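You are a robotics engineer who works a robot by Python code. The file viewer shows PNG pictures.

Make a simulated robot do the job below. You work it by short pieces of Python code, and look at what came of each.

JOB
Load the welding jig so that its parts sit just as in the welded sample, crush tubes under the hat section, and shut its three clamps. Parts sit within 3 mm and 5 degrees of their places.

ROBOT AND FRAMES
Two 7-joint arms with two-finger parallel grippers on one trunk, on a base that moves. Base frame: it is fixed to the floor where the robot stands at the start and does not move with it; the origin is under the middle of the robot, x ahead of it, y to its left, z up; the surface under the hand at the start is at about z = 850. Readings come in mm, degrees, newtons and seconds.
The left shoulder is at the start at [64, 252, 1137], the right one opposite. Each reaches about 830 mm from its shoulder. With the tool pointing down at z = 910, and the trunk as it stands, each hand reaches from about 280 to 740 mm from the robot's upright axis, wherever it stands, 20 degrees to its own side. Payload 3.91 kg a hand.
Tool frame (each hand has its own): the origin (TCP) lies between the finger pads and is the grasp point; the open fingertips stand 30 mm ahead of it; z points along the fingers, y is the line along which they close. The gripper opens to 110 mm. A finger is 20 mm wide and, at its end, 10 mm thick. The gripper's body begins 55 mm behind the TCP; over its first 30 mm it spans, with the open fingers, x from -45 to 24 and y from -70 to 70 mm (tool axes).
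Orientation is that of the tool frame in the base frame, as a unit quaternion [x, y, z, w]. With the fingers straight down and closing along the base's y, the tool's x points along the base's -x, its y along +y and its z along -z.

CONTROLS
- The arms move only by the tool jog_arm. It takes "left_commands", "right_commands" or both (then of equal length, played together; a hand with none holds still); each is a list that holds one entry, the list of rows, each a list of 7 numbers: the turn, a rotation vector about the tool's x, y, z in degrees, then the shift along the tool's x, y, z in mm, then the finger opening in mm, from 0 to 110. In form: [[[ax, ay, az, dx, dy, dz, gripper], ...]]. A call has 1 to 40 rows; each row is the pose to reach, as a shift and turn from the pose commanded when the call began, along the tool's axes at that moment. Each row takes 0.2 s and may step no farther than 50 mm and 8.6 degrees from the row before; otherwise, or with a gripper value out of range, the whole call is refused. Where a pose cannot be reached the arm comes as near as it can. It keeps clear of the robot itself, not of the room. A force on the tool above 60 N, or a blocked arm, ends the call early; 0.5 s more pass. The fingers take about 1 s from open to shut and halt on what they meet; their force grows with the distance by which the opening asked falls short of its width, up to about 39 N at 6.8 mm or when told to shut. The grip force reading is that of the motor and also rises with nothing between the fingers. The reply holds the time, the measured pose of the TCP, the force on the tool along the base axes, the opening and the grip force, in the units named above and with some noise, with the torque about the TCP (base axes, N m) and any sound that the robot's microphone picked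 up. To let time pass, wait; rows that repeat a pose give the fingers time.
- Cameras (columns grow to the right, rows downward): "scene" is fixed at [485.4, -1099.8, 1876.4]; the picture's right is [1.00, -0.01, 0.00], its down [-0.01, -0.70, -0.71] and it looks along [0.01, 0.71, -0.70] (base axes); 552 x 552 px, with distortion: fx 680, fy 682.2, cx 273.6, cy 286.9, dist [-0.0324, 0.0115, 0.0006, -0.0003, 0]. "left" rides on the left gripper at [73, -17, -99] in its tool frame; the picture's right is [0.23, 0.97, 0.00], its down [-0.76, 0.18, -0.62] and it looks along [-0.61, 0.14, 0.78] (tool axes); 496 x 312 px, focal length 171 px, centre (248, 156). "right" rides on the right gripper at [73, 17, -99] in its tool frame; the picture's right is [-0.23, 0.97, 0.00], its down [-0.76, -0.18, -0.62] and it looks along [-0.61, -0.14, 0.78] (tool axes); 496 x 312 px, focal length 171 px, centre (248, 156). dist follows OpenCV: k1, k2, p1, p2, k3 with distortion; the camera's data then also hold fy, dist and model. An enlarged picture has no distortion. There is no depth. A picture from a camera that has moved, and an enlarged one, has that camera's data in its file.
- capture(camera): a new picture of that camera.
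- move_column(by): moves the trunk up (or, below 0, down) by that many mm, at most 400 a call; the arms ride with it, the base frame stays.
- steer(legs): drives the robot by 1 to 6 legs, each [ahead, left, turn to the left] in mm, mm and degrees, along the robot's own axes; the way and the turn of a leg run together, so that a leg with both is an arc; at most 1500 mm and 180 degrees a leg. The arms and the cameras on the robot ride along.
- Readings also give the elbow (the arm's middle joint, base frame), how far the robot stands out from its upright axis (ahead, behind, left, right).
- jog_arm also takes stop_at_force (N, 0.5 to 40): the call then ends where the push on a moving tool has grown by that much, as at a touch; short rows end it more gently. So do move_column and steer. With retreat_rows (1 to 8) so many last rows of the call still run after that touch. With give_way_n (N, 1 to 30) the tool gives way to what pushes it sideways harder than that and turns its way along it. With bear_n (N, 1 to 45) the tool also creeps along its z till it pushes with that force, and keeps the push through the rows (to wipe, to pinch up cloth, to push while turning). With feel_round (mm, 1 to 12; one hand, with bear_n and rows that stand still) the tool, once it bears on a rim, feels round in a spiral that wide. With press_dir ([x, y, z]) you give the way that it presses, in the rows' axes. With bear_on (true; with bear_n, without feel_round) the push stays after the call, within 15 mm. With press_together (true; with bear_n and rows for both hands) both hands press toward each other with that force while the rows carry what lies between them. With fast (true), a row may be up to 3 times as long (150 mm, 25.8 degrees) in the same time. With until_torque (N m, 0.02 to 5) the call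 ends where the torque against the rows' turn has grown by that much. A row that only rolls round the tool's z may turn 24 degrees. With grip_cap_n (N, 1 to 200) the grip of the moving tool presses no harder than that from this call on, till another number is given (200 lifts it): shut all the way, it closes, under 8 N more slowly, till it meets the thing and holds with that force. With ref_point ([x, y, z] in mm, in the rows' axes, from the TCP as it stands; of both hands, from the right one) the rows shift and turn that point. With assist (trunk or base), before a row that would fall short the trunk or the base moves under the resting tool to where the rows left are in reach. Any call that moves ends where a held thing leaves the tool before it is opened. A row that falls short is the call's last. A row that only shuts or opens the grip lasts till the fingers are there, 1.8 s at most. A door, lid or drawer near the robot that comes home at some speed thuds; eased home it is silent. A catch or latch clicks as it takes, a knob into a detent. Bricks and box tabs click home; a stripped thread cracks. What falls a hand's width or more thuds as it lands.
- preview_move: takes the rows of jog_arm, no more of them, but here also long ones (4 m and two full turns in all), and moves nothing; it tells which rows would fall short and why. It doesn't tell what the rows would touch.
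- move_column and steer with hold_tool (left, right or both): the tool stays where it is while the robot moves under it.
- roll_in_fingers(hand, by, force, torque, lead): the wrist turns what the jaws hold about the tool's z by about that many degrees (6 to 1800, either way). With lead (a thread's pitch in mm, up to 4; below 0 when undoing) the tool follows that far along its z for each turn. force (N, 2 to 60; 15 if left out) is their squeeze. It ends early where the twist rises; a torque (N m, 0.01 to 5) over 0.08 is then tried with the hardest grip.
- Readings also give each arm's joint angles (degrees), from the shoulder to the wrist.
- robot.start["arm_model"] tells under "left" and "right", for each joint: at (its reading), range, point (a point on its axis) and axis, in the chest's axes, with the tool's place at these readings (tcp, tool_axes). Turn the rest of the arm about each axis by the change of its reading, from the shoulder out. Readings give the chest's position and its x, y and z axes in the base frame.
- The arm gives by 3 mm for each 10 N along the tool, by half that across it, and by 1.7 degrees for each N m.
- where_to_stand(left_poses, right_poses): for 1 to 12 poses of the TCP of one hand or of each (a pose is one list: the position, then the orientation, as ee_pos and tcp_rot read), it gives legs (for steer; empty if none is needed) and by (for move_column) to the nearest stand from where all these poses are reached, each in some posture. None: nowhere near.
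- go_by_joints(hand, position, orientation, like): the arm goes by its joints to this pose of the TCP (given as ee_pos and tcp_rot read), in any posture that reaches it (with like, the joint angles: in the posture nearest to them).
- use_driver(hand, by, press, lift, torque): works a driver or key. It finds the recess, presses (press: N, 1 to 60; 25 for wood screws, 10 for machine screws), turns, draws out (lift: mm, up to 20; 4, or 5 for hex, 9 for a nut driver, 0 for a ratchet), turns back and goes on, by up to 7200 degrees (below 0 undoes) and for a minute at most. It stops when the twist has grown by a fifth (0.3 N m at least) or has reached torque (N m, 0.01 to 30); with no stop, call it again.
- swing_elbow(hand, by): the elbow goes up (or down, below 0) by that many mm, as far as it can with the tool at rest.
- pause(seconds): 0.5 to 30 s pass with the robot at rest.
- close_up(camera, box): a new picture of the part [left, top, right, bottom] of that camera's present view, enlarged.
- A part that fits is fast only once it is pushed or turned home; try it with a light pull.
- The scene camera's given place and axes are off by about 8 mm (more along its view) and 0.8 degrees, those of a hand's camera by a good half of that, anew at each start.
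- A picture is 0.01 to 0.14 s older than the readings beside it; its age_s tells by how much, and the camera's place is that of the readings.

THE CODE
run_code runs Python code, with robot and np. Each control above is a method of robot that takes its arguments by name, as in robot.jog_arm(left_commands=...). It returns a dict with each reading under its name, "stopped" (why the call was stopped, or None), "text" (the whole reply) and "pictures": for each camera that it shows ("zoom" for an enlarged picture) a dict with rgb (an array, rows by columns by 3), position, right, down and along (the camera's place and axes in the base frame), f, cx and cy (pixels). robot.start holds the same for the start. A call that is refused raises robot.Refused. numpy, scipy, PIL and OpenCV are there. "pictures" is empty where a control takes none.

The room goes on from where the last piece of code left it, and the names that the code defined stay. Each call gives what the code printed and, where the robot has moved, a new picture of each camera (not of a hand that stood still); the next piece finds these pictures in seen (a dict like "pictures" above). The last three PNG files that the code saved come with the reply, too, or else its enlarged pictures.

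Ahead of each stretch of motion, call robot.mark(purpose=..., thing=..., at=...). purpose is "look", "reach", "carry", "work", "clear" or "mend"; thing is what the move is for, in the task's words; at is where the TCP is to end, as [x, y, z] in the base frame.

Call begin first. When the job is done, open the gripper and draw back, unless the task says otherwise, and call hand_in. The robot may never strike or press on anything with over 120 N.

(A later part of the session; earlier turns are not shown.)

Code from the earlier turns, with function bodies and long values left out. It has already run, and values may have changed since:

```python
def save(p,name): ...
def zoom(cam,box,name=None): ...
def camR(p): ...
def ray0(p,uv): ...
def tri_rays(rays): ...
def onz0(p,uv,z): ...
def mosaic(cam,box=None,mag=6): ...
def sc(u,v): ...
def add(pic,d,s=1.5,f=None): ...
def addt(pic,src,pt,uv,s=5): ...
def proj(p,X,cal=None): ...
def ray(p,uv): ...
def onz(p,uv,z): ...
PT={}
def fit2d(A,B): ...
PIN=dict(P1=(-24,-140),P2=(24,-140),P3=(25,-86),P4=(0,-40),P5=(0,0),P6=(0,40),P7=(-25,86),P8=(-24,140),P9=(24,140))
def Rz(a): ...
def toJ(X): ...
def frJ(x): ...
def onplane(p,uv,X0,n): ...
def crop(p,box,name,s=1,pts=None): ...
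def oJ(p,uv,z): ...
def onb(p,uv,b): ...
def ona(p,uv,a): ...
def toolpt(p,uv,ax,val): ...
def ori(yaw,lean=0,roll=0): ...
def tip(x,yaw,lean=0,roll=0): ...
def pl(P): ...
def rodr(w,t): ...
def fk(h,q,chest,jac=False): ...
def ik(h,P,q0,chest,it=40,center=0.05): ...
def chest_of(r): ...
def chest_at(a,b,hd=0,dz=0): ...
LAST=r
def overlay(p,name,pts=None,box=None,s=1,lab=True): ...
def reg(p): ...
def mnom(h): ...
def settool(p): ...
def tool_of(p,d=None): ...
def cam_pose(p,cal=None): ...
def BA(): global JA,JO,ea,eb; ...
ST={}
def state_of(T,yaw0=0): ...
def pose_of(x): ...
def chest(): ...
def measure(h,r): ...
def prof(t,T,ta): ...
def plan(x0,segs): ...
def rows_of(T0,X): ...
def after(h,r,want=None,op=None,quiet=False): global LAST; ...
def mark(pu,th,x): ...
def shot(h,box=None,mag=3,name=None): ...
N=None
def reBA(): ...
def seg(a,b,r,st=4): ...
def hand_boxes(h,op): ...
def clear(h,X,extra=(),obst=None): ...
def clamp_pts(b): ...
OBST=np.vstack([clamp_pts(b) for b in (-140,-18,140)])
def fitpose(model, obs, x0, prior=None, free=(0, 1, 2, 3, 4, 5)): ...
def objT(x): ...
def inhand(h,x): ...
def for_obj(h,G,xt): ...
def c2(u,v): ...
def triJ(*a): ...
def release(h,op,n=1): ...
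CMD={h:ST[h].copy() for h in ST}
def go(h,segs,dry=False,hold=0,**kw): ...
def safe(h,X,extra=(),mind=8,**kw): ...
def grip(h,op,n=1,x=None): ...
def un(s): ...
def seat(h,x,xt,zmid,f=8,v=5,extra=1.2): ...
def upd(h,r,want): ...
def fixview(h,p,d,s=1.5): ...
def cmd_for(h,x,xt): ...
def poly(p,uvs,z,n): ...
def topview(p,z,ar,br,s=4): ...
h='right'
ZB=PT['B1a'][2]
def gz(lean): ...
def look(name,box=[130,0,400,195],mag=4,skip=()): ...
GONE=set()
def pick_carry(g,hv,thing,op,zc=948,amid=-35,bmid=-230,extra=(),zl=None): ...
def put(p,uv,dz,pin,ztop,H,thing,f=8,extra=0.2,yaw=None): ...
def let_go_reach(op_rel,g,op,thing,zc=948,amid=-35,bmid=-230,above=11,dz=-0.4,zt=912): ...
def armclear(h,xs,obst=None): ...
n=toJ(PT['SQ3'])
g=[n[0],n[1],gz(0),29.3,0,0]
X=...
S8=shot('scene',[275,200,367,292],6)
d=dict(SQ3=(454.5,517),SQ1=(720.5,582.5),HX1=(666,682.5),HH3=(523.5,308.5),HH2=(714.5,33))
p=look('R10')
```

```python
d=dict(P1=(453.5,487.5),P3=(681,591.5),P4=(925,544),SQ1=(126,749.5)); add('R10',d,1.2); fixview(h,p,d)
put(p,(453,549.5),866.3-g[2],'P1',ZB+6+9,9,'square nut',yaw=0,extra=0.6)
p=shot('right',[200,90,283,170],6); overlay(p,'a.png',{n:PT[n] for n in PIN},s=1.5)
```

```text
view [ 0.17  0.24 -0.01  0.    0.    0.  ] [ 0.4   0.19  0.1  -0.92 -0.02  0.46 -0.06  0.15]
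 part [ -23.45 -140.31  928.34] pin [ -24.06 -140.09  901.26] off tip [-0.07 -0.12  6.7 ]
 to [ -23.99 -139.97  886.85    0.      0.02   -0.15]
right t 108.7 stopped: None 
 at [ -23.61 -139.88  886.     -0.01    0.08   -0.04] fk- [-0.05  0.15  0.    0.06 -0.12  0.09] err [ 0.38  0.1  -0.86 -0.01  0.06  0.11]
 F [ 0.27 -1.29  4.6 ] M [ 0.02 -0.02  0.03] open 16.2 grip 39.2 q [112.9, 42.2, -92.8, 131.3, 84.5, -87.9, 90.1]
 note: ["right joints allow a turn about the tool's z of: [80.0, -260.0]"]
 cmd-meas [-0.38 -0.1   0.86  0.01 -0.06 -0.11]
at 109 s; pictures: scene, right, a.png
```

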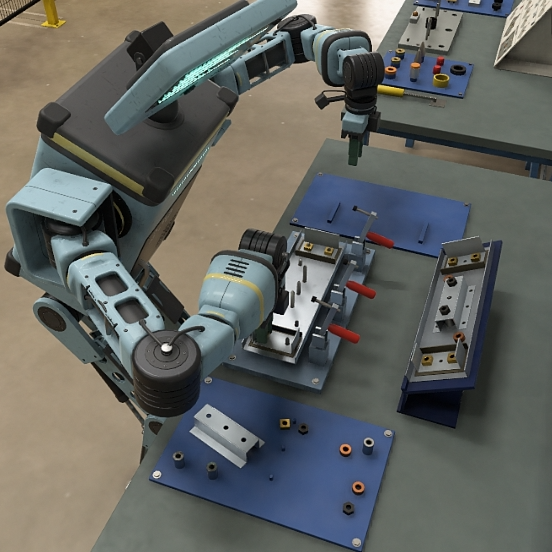

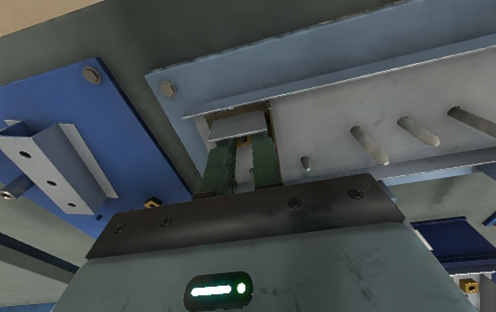

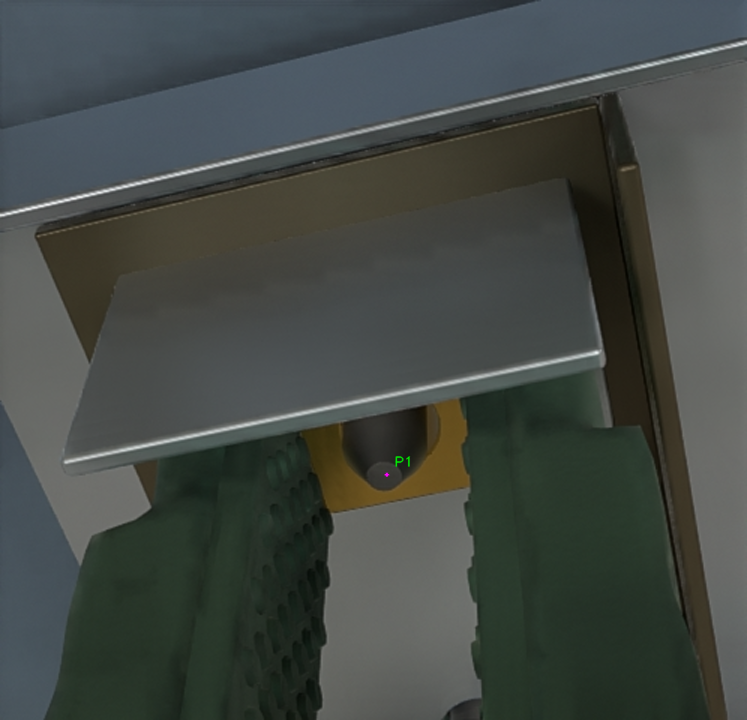

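```python
CMD[h][2]-=0.7
n=toJ(PT['SQ1']); g=[n[0]-0.5,n[1],gz(10),23.5,10,0]
let_go_reach(23,g,27.5,'square nut',zc=932,amid=-10,bmid=-220,dz=0.8,zt=905)
p=look('R11'); S8=shot('scene',[232,290,324,382],6); overlay(S8,'b.png',{},s=1.5)
```

```text
13 every row is in reach
 clearance 38
right t 112.2 stopped: None 
 at [  75.77 -303.77  872.02   23.45   10.11   -0.11] fk- [-0.09  0.25 -1.29  0.08 -0.2  -0.02] err [-0.18 -1.04 -0.06 -0.05  0.11 -0.11]
 F [ 0.05 -0.41 -0.6 ] M [-0.01 -0.    0.02] open 27.1 grip 0.1 q [108.2, 68.2, -89.7, 119.9, 78.7, -76.4, 30.1]
 note: ["right joints allow a turn about the tool's z of: [140.0, -200.0]"]
 cmd-meas [ 0.09  0.52  0.03  0.02 -0.05  0.06]
at 112 s; pictures: scene, right, a.png, b.png
```

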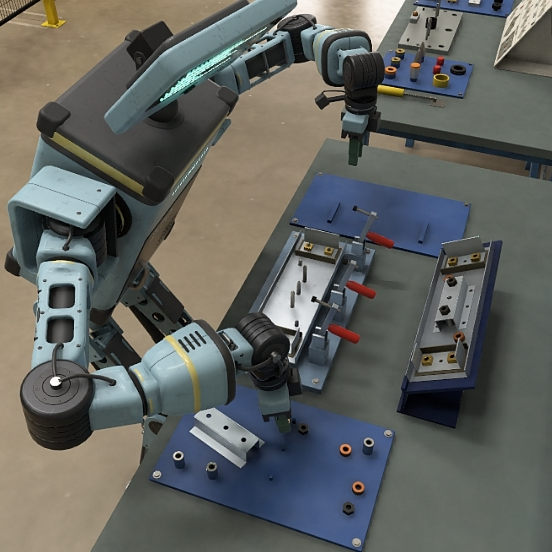

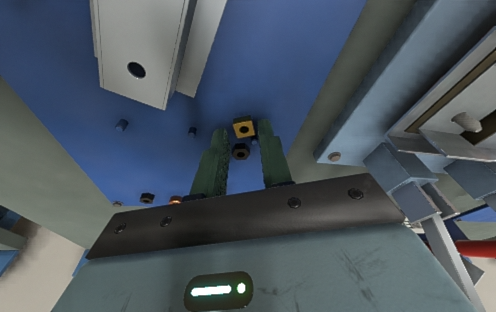

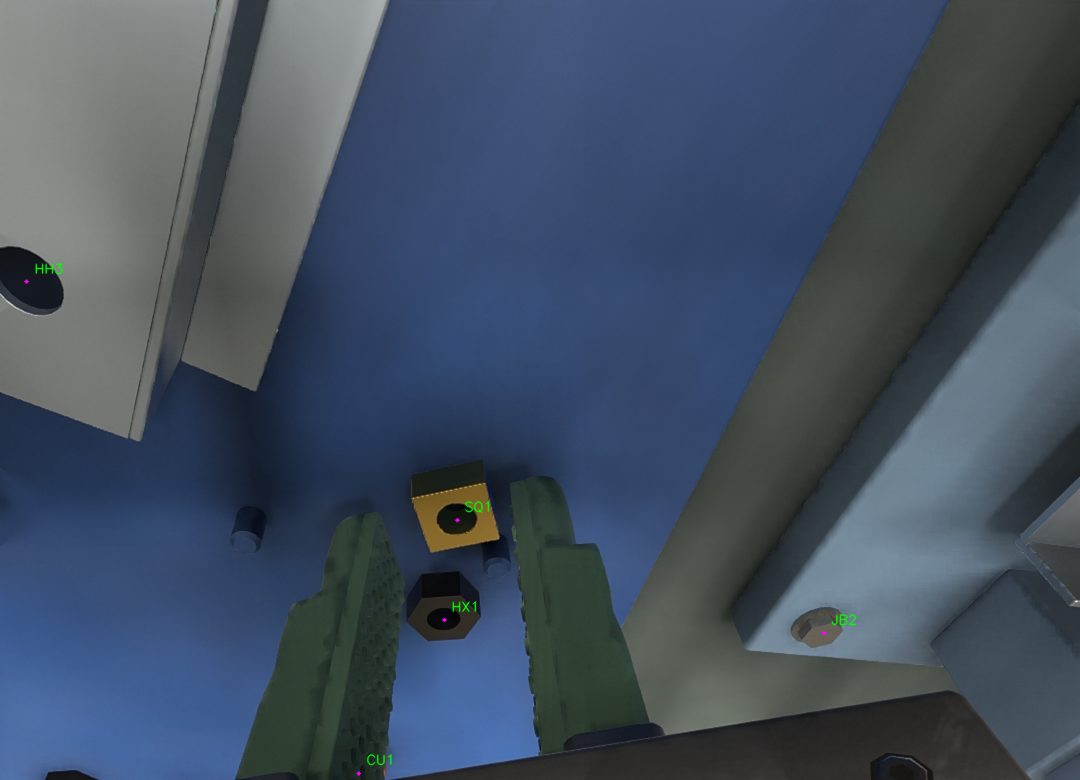

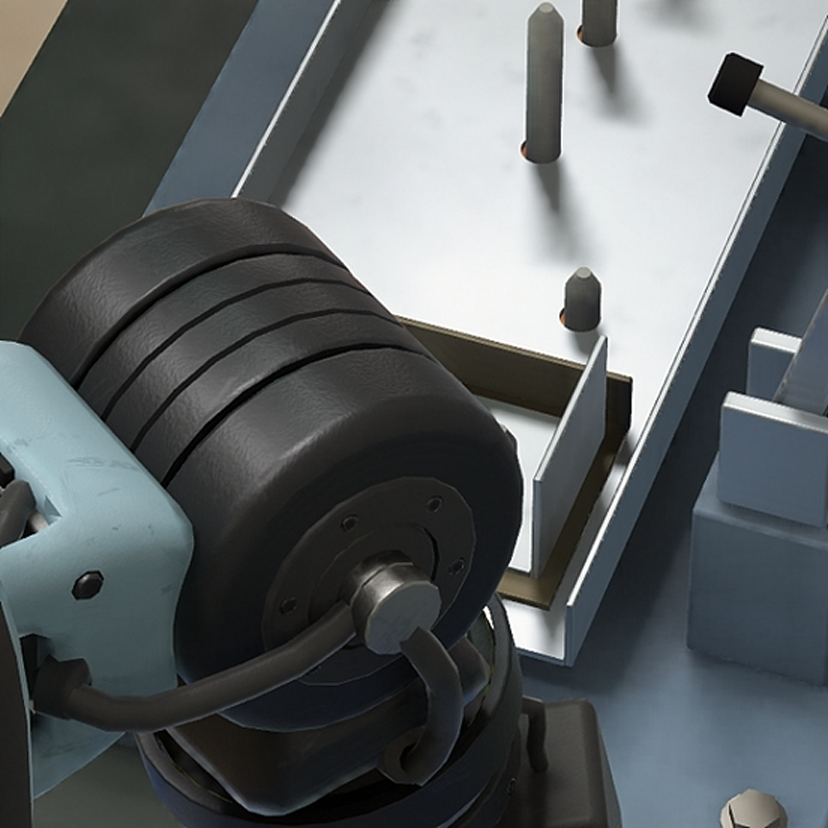

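```python
d=dict(SQ1=(457,519),HX1=(443.5,618.5),HH3=(27.5,280.5)); add('R11',d,1.2); fixview(h,p,d)
print(poly(p,[(421,597),(462,597),(481,618),(465,639),(426,640),(407,618)],866.3,6))
def pick_carry(g,hv,thing,op,zc=948,amid=-35,bmid=-230,extra=(),zl=2.5,mind=8):
    X=plan(CMD[h],[dict(x=list(g)+[op],v=8,n=2)]); X+=grip(h,0,2,g)
    bm=min(bmid,hv[1]-70)
    fr=np.hypot(g[0]-amid,g[1]-bm); fr=min(1,1.15*fr/(fr+abs(hv[1]-bm)))
    segs=[dict(x=[N,N,zc,N,N,N,N],v=28),dict(x=[amid,bm,N,g[3]+fr*(hv[3]-g[3]),N,N,N],ov=zl),dict(x=[hv[0],hv[1],N,hv[3],hv[4],N,N],ov=2.5,ta=2.5,n=5),dict(x=list(hv)+[N],ov=2,v=9,ta=2.5)]
    X+=plan(X[-1],segs); assert armclear(h,X[::2])>80
    mark('carry',thing,hv); return safe(h,X,extra,mind)
pick_carry(g,[23.5,-140,921,0,10,0],'square nut',27.5,zc=936,amid=15,bmid=-230,zl=2); GONE.add('SQ1')
p=look('R12')
```

```text
view [-0.03 -0.04  0.24 -0.   -0.    0.  ] [ 0.04  0.09  0.38  0.18 -0.24 -0.01]
(array([ 110.6 , -300.44,  866.3 ]), np.float64(10.023157227857247), np.float64(17.26996170293872))
 forearm axis distance [184, 181, 181, 188, 210, 188, 161, 147, 137] elbow [ -52. -446. 1133.] wrist [ -15. -140. 1139.]
18 every row is in reach
 clearance 11
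right t 116.5 stopped: None 
 at [  21.34 -140.38  921.24    0.11   10.      0.34] fk- [ 1.14  0.24 -0.04  0.04 -0.13 -0.  ] err [-2.16 -0.38  0.24  0.11 -0.    0.34]
 F [ 0.06  0.13 -0.3 ] M [ 0.01 -0.01 -0.02] open 16.5 grip 38.8 q [116.0, 42.0, -89.6, 130.0, 79.8, -90.4, 88.7]
 note: ["right joints allow a turn about the tool's z of: [80.0, -260.0]"]
 cmd-meas [ 1.08  0.19 -0.12 -0.06  0.   -0.15]
at 117 s; pictures: scene, right, a.png
```

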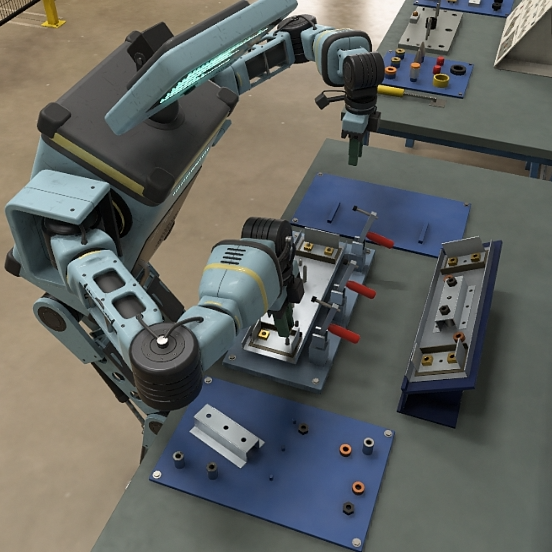

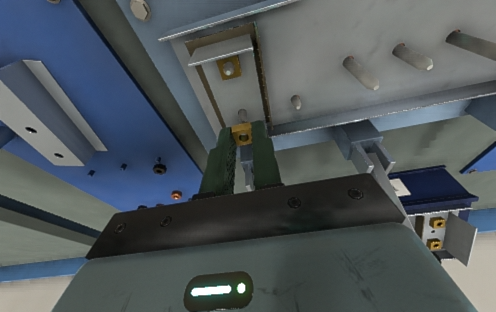

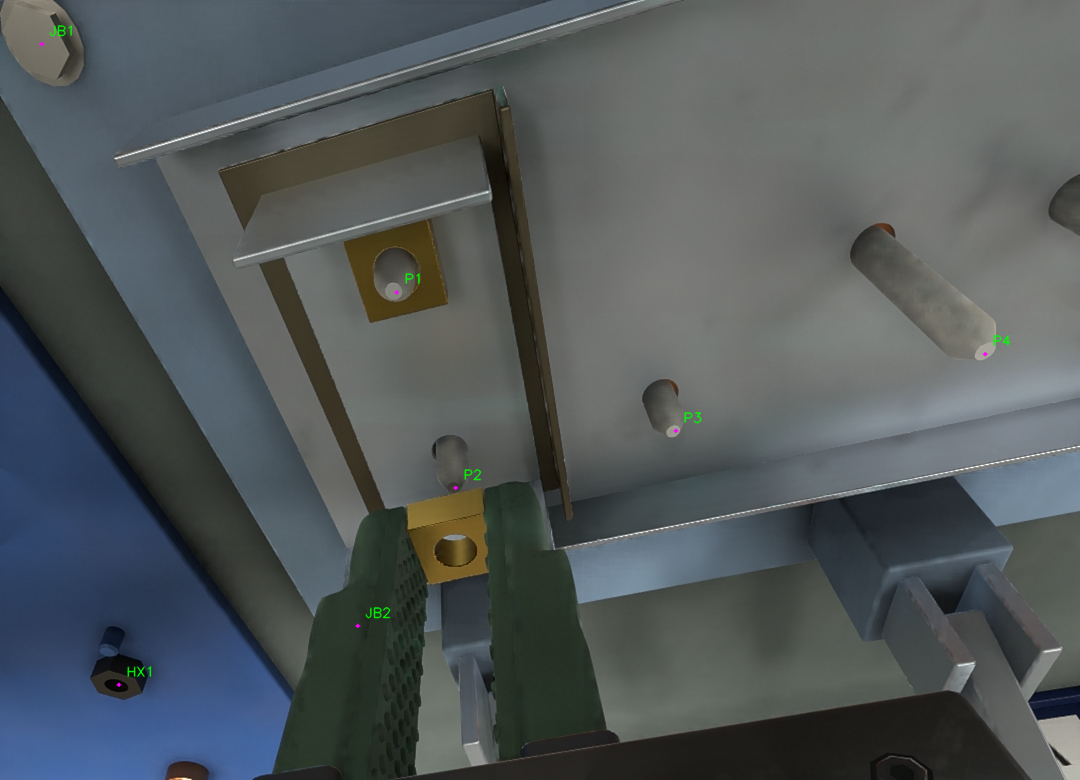

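```python
d=dict(P1=(393.5,291.5),P2=(453,487.5),P3=(673,431),P4=(985,351),HX1=(116.5,685)); add('R12',d,1.2); fixview(h,p,d)
put(p,(455.5,550),866.3-g[2],'P2',ZB+6+9,9,'square nut',yaw=0,extra=0.4)
p=shot('right',[200,60,283,170],6); overlay(p,'a.png',{n:PT[n] for n in PIN},s=1.2)
```

```text
view [ 0.48  0.18 -0.29  0.02 -0.   -0.02] [ 0.14 -0.34  0.25 -0.2   0.81 -0.81 -0.59  1.11  0.28 -0.23]
 part [  22.   -139.87  926.17] pin [  24.   -140.14  901.26] off tip [0.27 0.16 5.22]
 to [  23.73 -140.3   888.53    0.      9.99    0.32]
right t 118.8 stopped: None 
 at [  24.77 -140.6   890.12    0.15   10.05    0.23] fk- [ 0.1   0.81 -0.44 -0.02 -0.04  0.  ] err [ 1.04 -0.29  1.59  0.15  0.06 -0.09]
 F [-0.03  0.09  0.9 ] M [0.   0.   0.02] open 16.5 grip 38.8 q [112.3, 41.9, -91.9, 129.3, 74.5, -88.3, 88.6]
 note: ["right joints allow a turn about the tool's z of: [90.0, -260.0]"]
 cmd-meas [-0.52  0.15 -0.8  -0.08 -0.03  0.04]
at 119 s; pictures: scene, right, a.png
```

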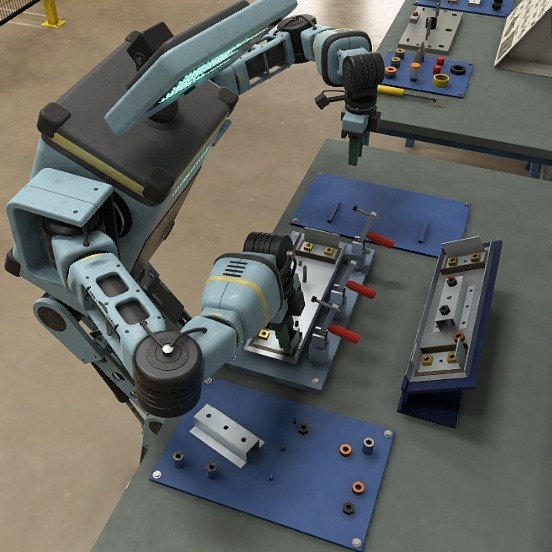

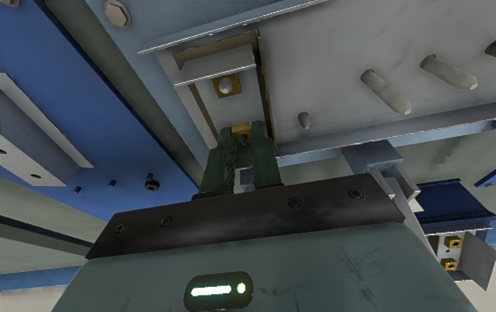

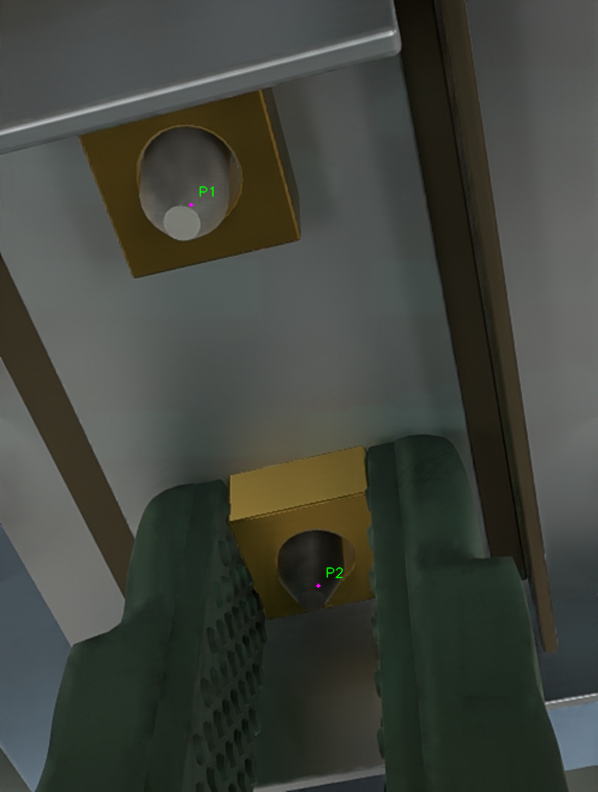

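```python
def let_go_reach(op_rel,g,op,thing,zc=948,amid=-35,bmid=-230,above=11,dz=-0.4,zt=912,ov1=1.5,vz=25):
    c=CMD[h]; X=grip(h,op_rel,1,c+[0,0,dz,0,0,0,0])
    bm=min(bmid,c[1]-70); fr=abs(c[1]-bm); fr=0.8*fr/(fr+np.hypot(g[0]-amid,g[1]-bm))
    segs=[dict(x=[N,N,zc,N,N,N,N],v=vz)]
    segs+=[dict(x=[amid,bm,N,c[3]+fr*(g[3]-c[3]),N,N,op],ov=ov1),dict(x=[g[0],g[1],zt,g[3],g[4],0,N],ov=2.5),dict(x=[N,N,g[2]+above,N,N,N,N],ov=2.2,v=16,ta=2.5)]
    X+=plan(X[-1],segs)
    for x in X[4:]: x[6]=op
    assert armclear(h,X[::2])>80
    mark('reach',thing,g); return safe(h,X)
n=toJ(PT['CU1']); g=[n[0],n[1],gz(10),0,10,0]
let_go_reach(23,g,31,'copper bush',zc=930,amid=30,bmid=-250,dz=-0.2,zt=910,above=12)
p=look('R13')
```

```text
forearm axis distance [112, 134, 148, 170, 177, 200, 194, 189] elbow [ -97. -495. 1116.] wrist [ 154. -318. 1090.]
15 every row is in reach
 clearance 10
right t 122.3 stopped: None 
 at [ 192.14 -316.58  872.85    0.17    9.95    0.31] fk- [ 0.16  0.23 -0.18  0.1  -0.06 -0.05] err [-0.35  1.13 -0.23  0.17 -0.05  0.31]
 F [ 0.87 -0.32 -0.3 ] M [-0.03 -0.02 -0.01] open 31.4 grip 0.0 q [110.9, 53.2, -90.4, 93.3, 79.5, -78.0, 41.9]
 note: ["right joints allow a turn about the tool's z of: [130.0, -210.0]"]
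 cmd-meas [ 0.18 -0.57  0.12 -0.08  0.03 -0.15]
at 122 s; pictures: scene, right, a.png
```

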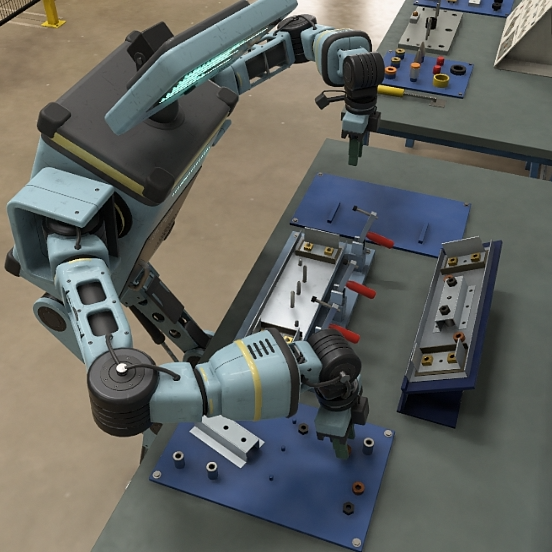

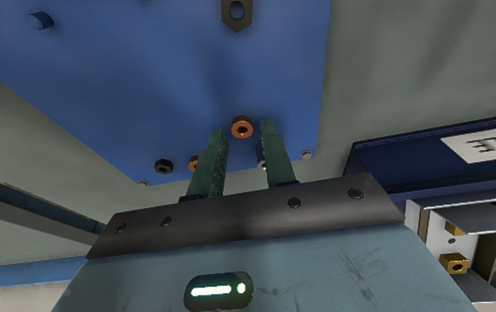

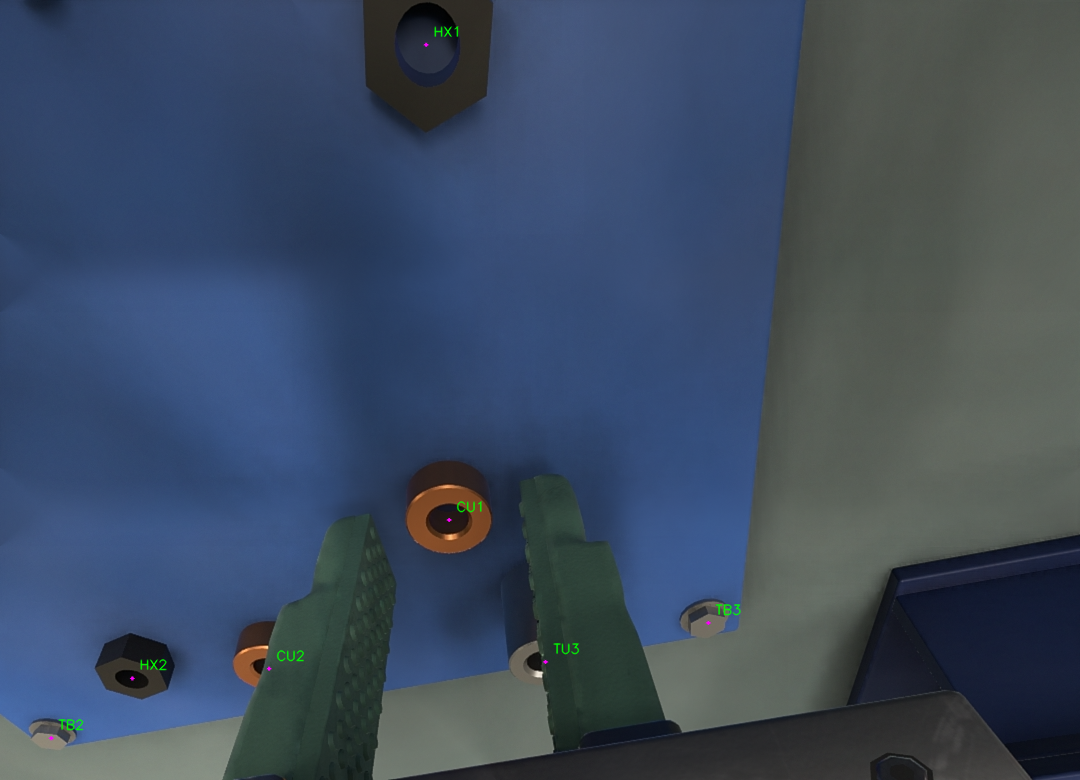

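```python
d=dict(CU1=(449,520.5),HX1=(428,46),HX2=(132,679)); add('R13',d,1.2); fixview(h,p,d)
c=toJ(PT['HX1']); print([np.degrees(np.arctan2(*(oJ(p,uv,866.3)-c)[[1,0]])) for uv in [(366,87),(425,133),(487,96)]])
pick_carry(g,[24.5,-86,916,0,10,0],'copper bush',31,zc=936,amid=0,bmid=-245); GONE.add('CU1')
p=look('R14')
```

```text
view [-0.23 -0.07 -0.17  0.    0.    0.02] [ 0.35 -0.05 -0.51 -0.06  0.29 -0.19]
[np.float64(-76.06824571473287), np.float64(-17.330695483472596), np.float64(43.28511893629567)]
 forearm axis distance [187, 185, 185, 192, 212, 190, 183, 171, 152, 144, 134] elbow [ -21. -395. 1136.] wrist [ -14.  -86. 1134.]
22 every row is in reach
 clearance 17
right t 127.4 stopped: None 
 at [ 24.74 -85.8  916.94  -0.38   9.87  -0.23] fk- [ 0.38 -0.3  -1.19 -0.12 -0.18  0.04] err [ 0.24  0.2   0.94 -0.38 -0.13 -0.23]
 F [ 0.15 -0.69 -0.3 ] M [ 0.01  0.   -0.01] open 17.5 grip 38.8 q [115.3, 31.9, -89.9, 124.9, 79.1, -90.7, 94.3]
 note: ["right joints allow a turn about the tool's z of: [80.0, -260.0]"]
 cmd-meas [-0.12 -0.1  -0.47  0.15  0.07  0.12]
at 127 s; pictures: scene, right, a.png
```

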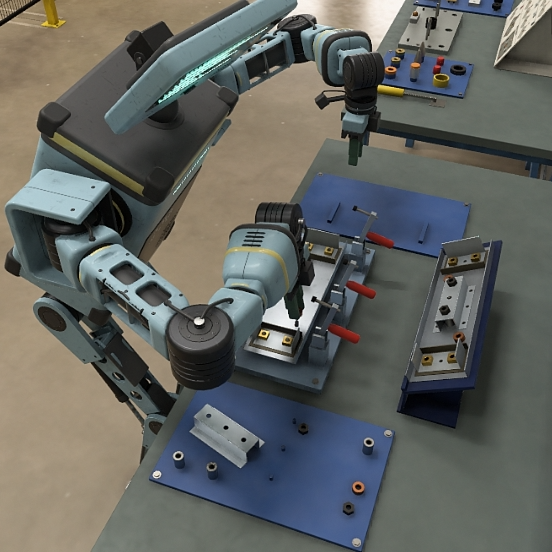

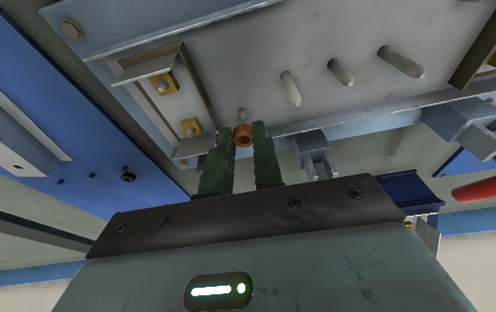

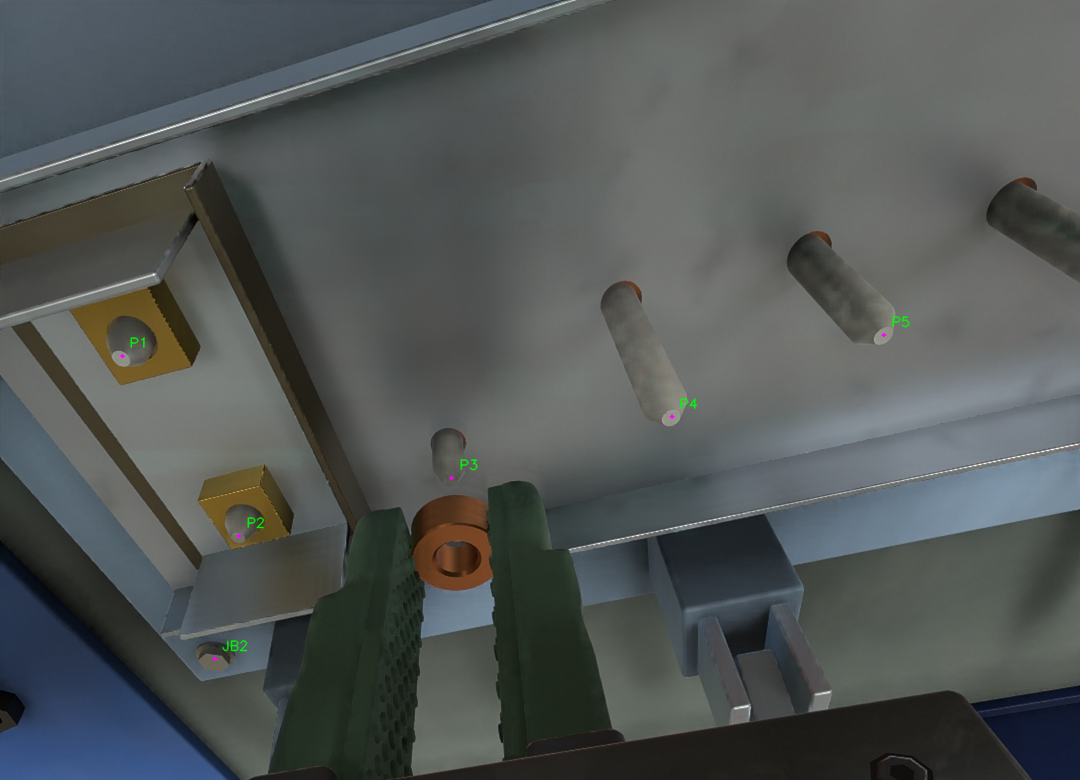

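```python
d=dict(P1=(120.5,358),P2=(238,538),P3=(452,479),P4=(671,418),P5=(883.5,336)); add('R14',d,1.2); fixview(h,p,d)
put(p,(457.5,558.5),867.3-g[2],'P3',ZB+2+10,10,'copper bush',extra=0.4)
p=shot('right',[200,80,283,170],6); overlay(p,'a.png',{n:PT[n] for n in PIN},s=1.2)
```

```text
view [-0.1   0.17 -0.39  0.01 -0.   -0.02] [ 0.49 -0.32  0.07 -0.66 -0.82 -0.02  0.22  0.1  -0.04  0.23]
 part [ 26.52 -85.57 922.77] pin [ 24.78 -85.72 896.18] off tip [1.93 0.11 6.22]
 to [ 22.84 -85.83 884.53  -0.4    9.87  -0.24]
right t 129.6 stopped: None 
 at [ 24.61 -86.22 884.51  -0.36   9.82  -0.2 ] fk- [ 0.    0.24  1.07 -0.05  0.01  0.  ] err [ 1.77 -0.39 -0.02  0.04 -0.05  0.04]
 F [ 0.17 -0.47  0.2 ] M [0.05 0.02 0.04] open 17.5 grip 39.1 q [113.2, 31.8, -93.5, 124.7, 74.8, -87.9, 94.8]
 note: ["right joints allow a turn about the tool's z of: [80.0, -270.0]"]
 cmd-meas [-0.89  0.2   0.01 -0.02  0.02 -0.02]
at 130 s; pictures: scene, right, a.png
```

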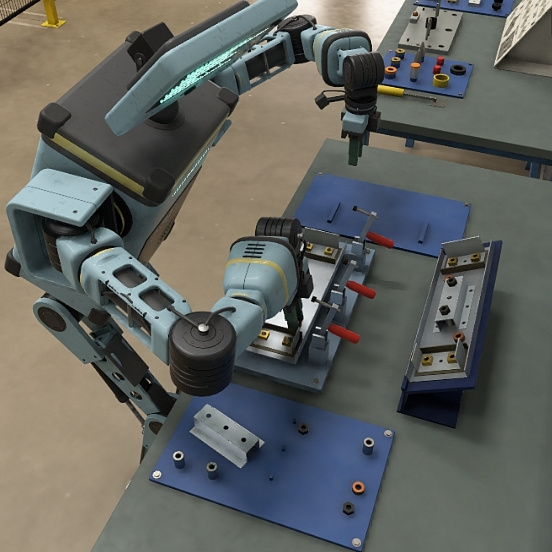

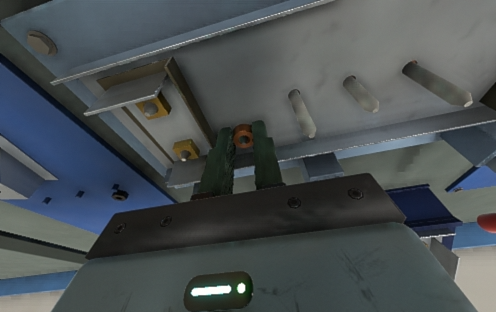

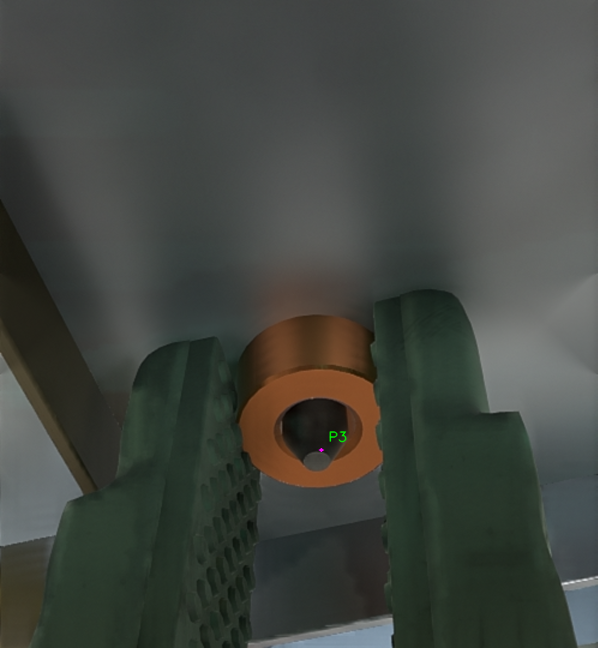

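```python
n=toJ(PT['CU2']); g=[n[0]+0.5,n[1],gz(10)-0.4,0,10,0]
let_go_reach(25,g,29.5,'copper bush',zc=932,amid=0,bmid=-250,dz=-0.2,zt=912,above=12)
p=look('R15')
```

```text
forearm axis distance [112, 132, 148, 164, 187, 195, 228, 264, 260, 256] elbow [ -92. -491. 1118.] wrist [ 194. -380. 1089.]
19 every row is in reach
 clearance 16
right t 134.0 stopped: None 
 at [ 232.36 -381.33  870.88    0.14   10.22   -0.02] fk- [ 0.06  1.06 -1.42  0.14 -0.25  0.01] err [-0.16 -0.98 -1.8   0.14  0.22 -0.02]
 F [-0.43 -0.27 -0.3 ] M [0.02 0.01 0.01] open 29.6 grip 0.1 q [110.7, 52.4, -90.0, 78.1, 82.9, -75.8, 27.2]
 note: ["right joints allow a turn about the tool's z of: [140.0, -200.0]"]
 cmd-meas [ 0.08  0.49  0.9  -0.07 -0.11  0.01]
at 134 s; pictures: scene, right, a.png
```

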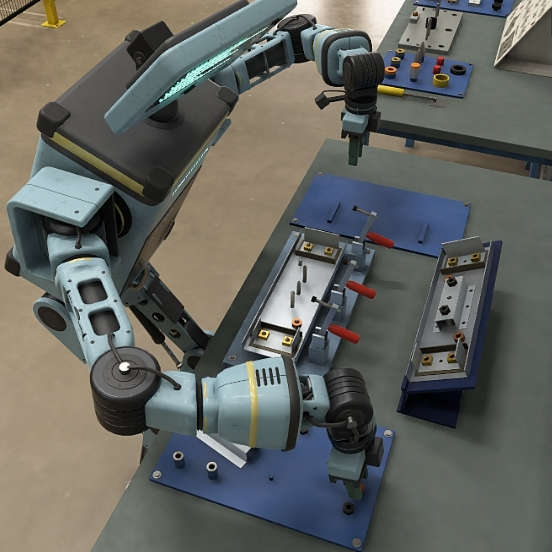

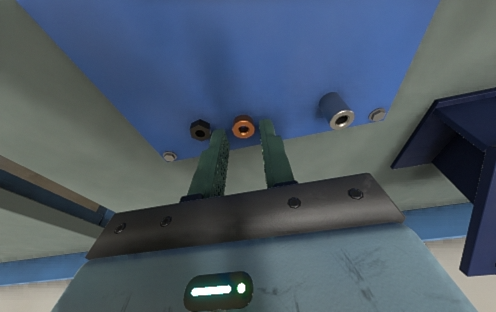

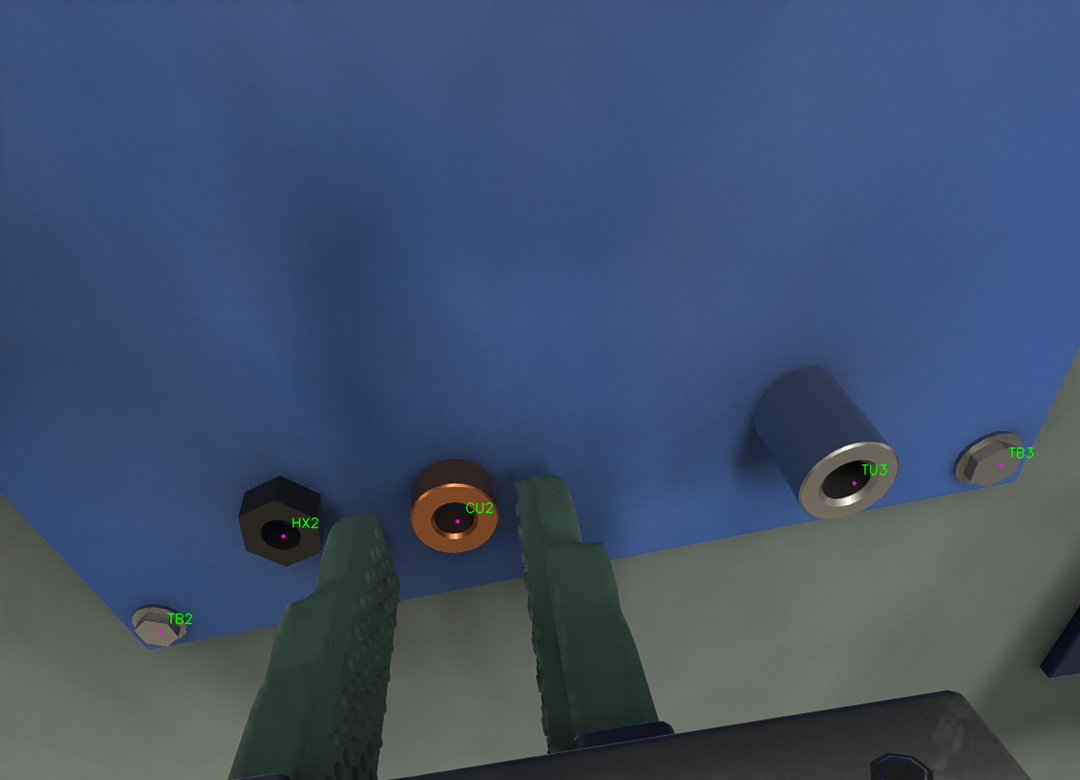

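```python
d=dict(CU2=(455,519),HX2=(281,535),TU3=(848.5,481),TB3=(994,464)); add('R15',d,1.2); fixview(h,p,d)
c=toJ(PT['HX2']); print([np.degrees(np.arctan2(*(oJ(p,uv,866.3)-c)[[1,0]])) for uv in [(275,502),(238,518),(245,551),(286,566),(316,519)]])
pick_carry(g,[-25.5,86,916,0,10,0],'copper bush',29.5,zc=945,amid=-28,bmid=-245); GONE.add('CU2')
p=look('R16')
```

```text
view [ 0.16  0.58  0.66  0.02 -0.01  0.01] [-0.4   0.44  0.02 -0.33  0.27  0.31  0.91  0.01]
[np.float64(163.6161930189948), np.float64(-134.12446150539117), np.float64(-75.86469261408952), np.float64(-17.750116002763114), np.float64(102.98668562216864)]
 forearm axis distance [255, 252, 252, 258, 276, 250, 215, 202, 205, 188, 177, 161, 152, 143, 135] elbow [  11. -213. 1145.] wrist [ -64.   86. 1134.]
30 every row is in reach
 clearance 64
right t 140.7 stopped: None 
 at [-25.19  87.41 917.47   0.05  10.16  -0.07] fk- [-0.33 -0.41 -2.54  0.17 -0.2  -0.02] err [ 0.31  1.41  1.47  0.05  0.16 -0.07]
 F [ 0.39 -1.35 -0.3 ] M [0.03 0.01 0.03] open 18.1 grip 39.0 q [117.2, -0.2, -91.8, 108.4, 80.6, -91.3, 109.3]
 note: ["right joints allow a turn about the tool's z of: [70.0, -280.0]"]
 cmd-meas [-0.15 -0.7  -0.74 -0.03 -0.08  0.04]
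at 141 s; pictures: scene, right, a.png
```

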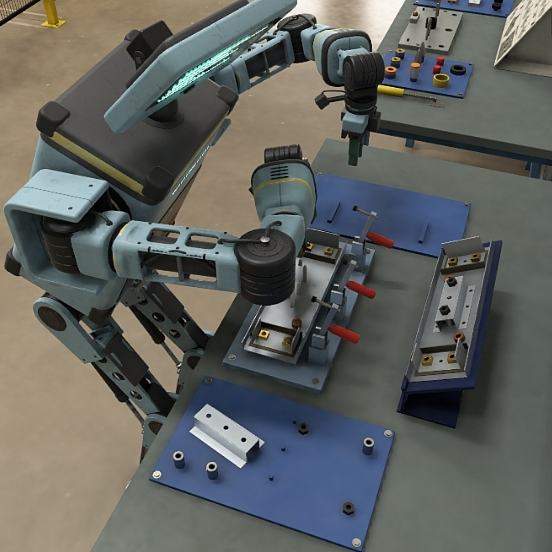

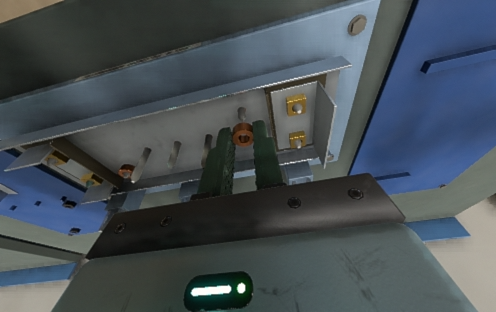

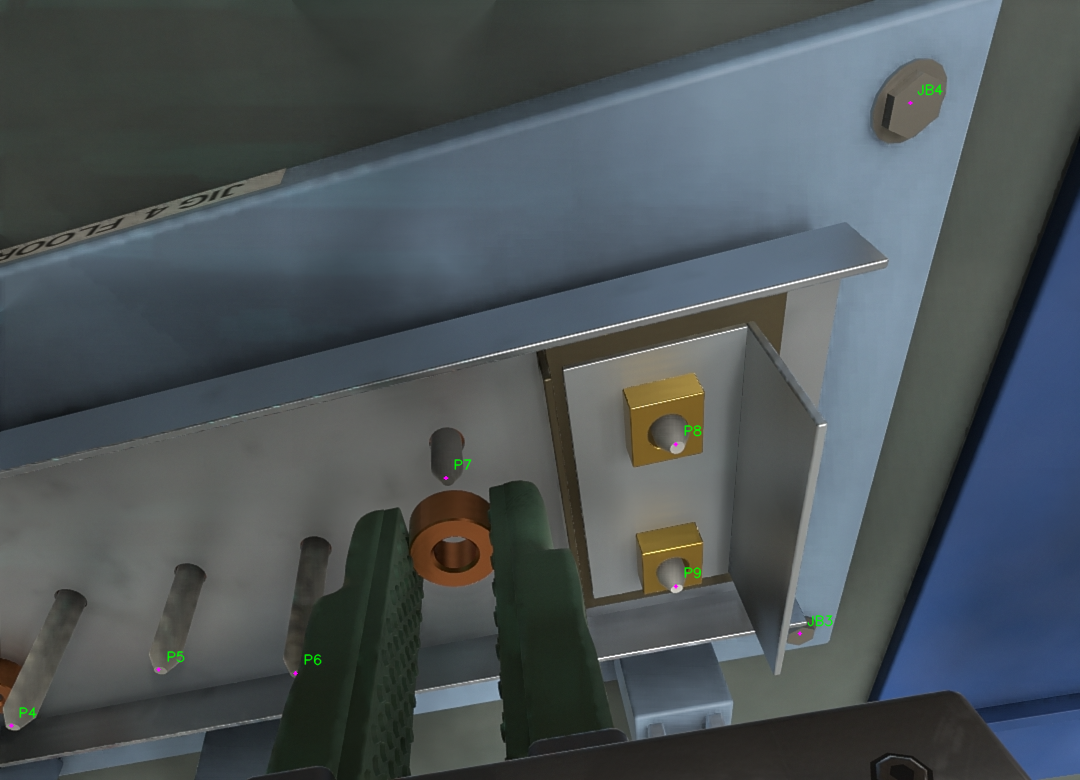

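```python
d=dict(P7=(447.5,480),P8=(677,447.5),P9=(676.5,588.5),P5=(160,671),P4=(13,727)); add('R16',d,1.2); fixview(h,p,d)
put(p,(456,554),867.3-g[2]+0.3,'P7',ZB+2+10,10,'copper bush',extra=0.4)
p=shot('right',[200,80,283,170],6); overlay(p,'a.png',{n:PT[n] for n in PIN},s=1.2)
```

```text
view [-0.62 -0.03 -0.33 -0.01  0.01  0.  ] [-0.25  0.01 -0.17 -0.59  0.05 -0.32 -0.08  0.04 -0.11  0.03]
 part [-25.87  87.42 924.06] pin [-24.98  86.03 896.18] off tip [-0.11  0.27  6.92]
 to [-24.87  85.76 883.83   0.06  10.15  -0.06]
right t 143.2 stopped: None 
 at [-24.53  84.67 884.22   0.06  10.27  -0.03] fk- [ 0.57  1.1   1.18  0.16  0.01 -0.04] err [ 0.34 -1.09  0.39 -0.    0.12  0.03]
 F [-0.44  0.05  1.3 ] M [-0.04 -0.01  0.01] open 18.1 grip 38.9 q [115.5, -0.2, -95.6, 108.2, 77.5, -88.4, 109.8]
 note: ["right joints allow a turn about the tool's z of: [70.0, -280.0]"]
 cmd-meas [-0.17  0.55 -0.2   0.   -0.06 -0.01]
at 143 s; pictures: scene, right, a.png
```

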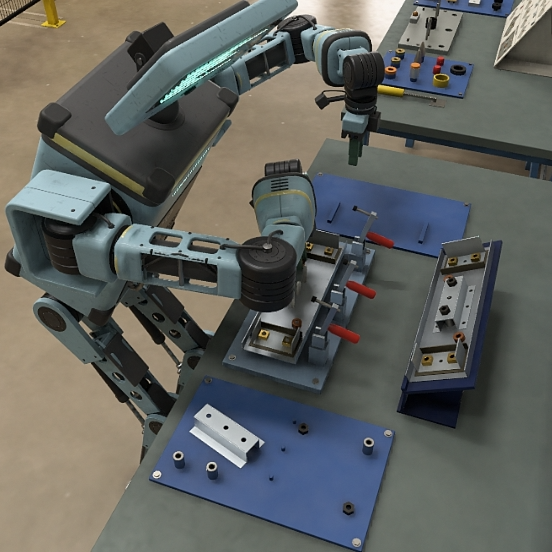

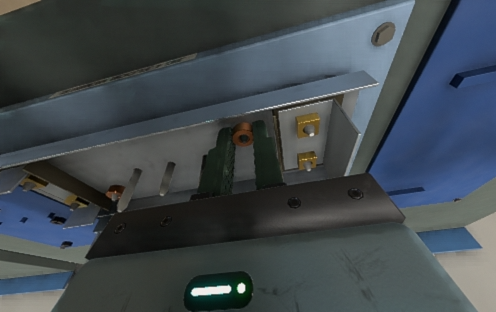

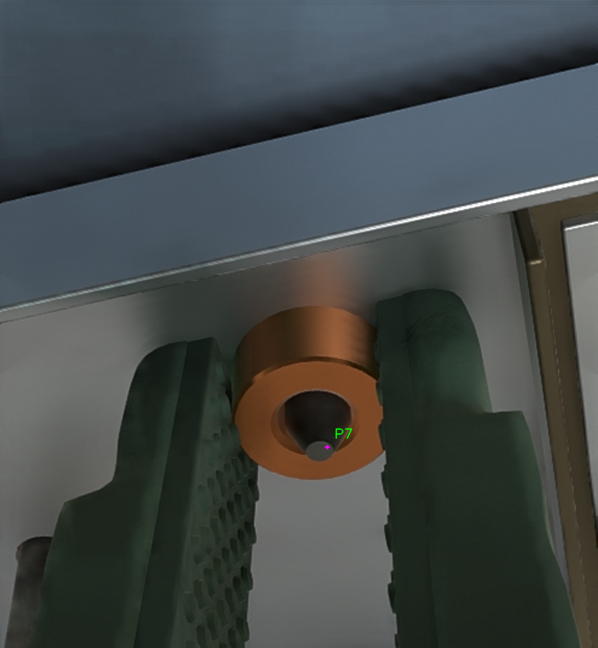

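```python
reBA(); ZB=PT['B1a'][2]
n=toJ(PT['TU2']); g=[n[0],n[1],869,0,0,0]
let_go_reach(25,g,29,'crush tube',zc=942,amid=-28,bmid=-250,dz=0,zt=925,above=19)
p=look('R17')
```

```text
cost 117.32903612871573 918
{'scene': array([-3.4 , -6.82, -0.4 ,  0.35, -0.4 , -0.28]), 'left': array([-2.34,  3.02, 11.16,  0.13, -0.06,  0.69]), 'right': array([ 2.17, -1.84, -4.56, -0.17,  0.55,  0.45])}
[[1.04 1.03 0.89 0.04 0.04 0.04]
 [0.23 0.3  0.35 0.07 0.05 0.05]
 [0.23 0.32 0.33 0.05 0.04 0.04]]
S0 rms 0.57 None [('JB4', array([-0.2,  2.2]))]
L0 rms 0.48 [ 0.37 -0.35  0.21  0.01 -0.01 -0.05] []
R0 rms 0.56 [ 0.65  0.64  0.1  -0.01 -0.02 -0.04] []
L1 rms 0.38 [-0.01  0.39  0.72  0.05  0.02  0.01] []
R1 rms 0.53 [ 0.09 -0.08  0.03 -0.01 -0.01  0.03] []
L2 rms 0.42 [-0.14 -0.32  0.05 -0.01  0.01  0.04] []
L7 rms 0.53 [ 0.19 -0.04  0.11  0.    0.    0.01] []
L6 rms 0.50 [-0.17 -0.24 -0.12 -0.    0.    0.  ] []
L10 rms 1.18 [-0.68  0.31 -1.   -0.02  0.01  0.03] []
L8 rms 0.50 [ 0.06  0.37 -0.04  0.   -0.   -0.  ] []
L9 rms 0.56 [ 0.24  0.37  0.2   0.01 -0.   -0.01] []
L12 rms 1.11 [-0.5  -0.36 -0.47 -0.   -0.01 -0.05] []
R2 rms 0.42 [-0.12 -0.45  0.3   0.    0.01 -0.01] []
R3 rms 0.40 [-0.16  0.71 -0.15  0.01  0.   -0.02] []
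R4 rms 0.39 [ 0.02 -0.01 -0.06 -0.   -0.    0.01] []
R5 rms 0.20 [-0.2  -0.1  -0.05 -0.    0.01 -0.  ] []
R6 rms 0.34 [-0.1  -0.39 -0.25 -0.    0.    0.01] []
R7 rms 0.31 [-0.07 -0.21 -0.54 -0.01 -0.    0.01] []
R8 rms 0.26 [ 0.27  0.08  0.12  0.   -0.    0.  ] []
R9 rms 0.30 [ 0.21 -0.22 -0.   -0.01 -0.    0.  ] []
R10 rms 0.39 [ 0.19  0.13  0.1  -0.   -0.    0.  ] []
R11 rms 0.35 [-0.   -0.03  0.41 -0.   -0.    0.01] []
R12 rms 0.55 [ 0.53  0.03 -0.12  0.02 -0.   -0.01] []
R13 rms 0.26 [-0.26 -0.23 -0.04 -0.    0.    0.02] []
R14 rms 0.57 [-0.06  0.04 -0.19  0.   -0.   -0.01] []
R15 rms 0.38 [ 0.15  0.31  0.71  0.02 -0.01  0.  ] []
R16 rms 0.20 [-0.49 -0.17 -0.18 -0.01  0.01 -0.  ] []
[('L0', [3.0, 6.0]), ('L0', [4.0, -4.0]), ('L0', [-4.0, 1.0]), ('L0', [-4.0, 2.0]), ('R0', [3.0, -2.0]), ('R0', [5.0, -1.0]), ('R0', [-9.0, -0.0]), ('R0', [-8.0, 3.0]), ('R0', [-1.0, 0.0]), ('R0', [-1.0, 1.0]), ('R0', [4.0, -1.0]), ('S0', [0.0, -7.0]), ('S0', [-3.0, -5.0]), ('S0', [-4.0, 2.0]), ('L2', [-3.0, -1.0]), ('L2', [-3.0, -0.0]), ('L2', [2.0, 6.0])]
{'P5': (917.7, 0.4), 'blk': (879.4, 0.4), 'c': (868.8, 0.5), 'cu': (867.5, 0.4), 'cw': (886.2, 0.6), 'd': (860.0, 0.5), 'hh': (887.5, 0.5), 'hx': (866.7, 0.4), 'jb': (869.2, 0.4), 'lip': (874.0, 0.5), 'pb': (896.5, 0.4), 'pe': (901.6, 0.4), 'pt': (927.7, 0.4), 'sq': (866.6, 0.4), 'tb': (861.1, 0.4), 'tu': (884.9, 0.4), 'u': (889.4, 0.4)}
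[539.11 -86.16] -20.43079227073547 [[-24.1, -140.2], [24.0, -140.2], [24.9, -85.8], [-0.0, -40.0], [0.1, -0.1], [0.3, 39.9], [-25.1, 86.1], [-24.1, 140.2], [24.0, 140.1]]
 forearm axis distance [119, 137, 154, 166, 182, 191, 220, 260, 313, 314, 311] elbow [-277. -580. 1136.] wrist [  -5. -437. 1108.]
21 every row is in reach
 clearance 63
right t 147.9 stopped: None 
 at [  -4.04 -435.87  886.94    0.12    0.04    0.13] fk- [ 0.19  0.37 -1.05  0.13 -0.19 -0.04] err [ 1.14  1.07 -1.06  0.12  0.04  0.13]
 F [ 0.34 -0.62  0.1 ] M [-0.02  0.02  0.02] open 29.0 grip 0.0 q [108.1, 87.9, -87.5, 120.6, 86.7, -85.2, 33.5]
 note: ["right joints allow a turn about the tool's z of: [130.0, -200.0]"]
 cmd-meas [-0.57 -0.54  0.53 -0.06 -0.02 -0.06]
at 148 s; pictures: scene, right, a.png
```

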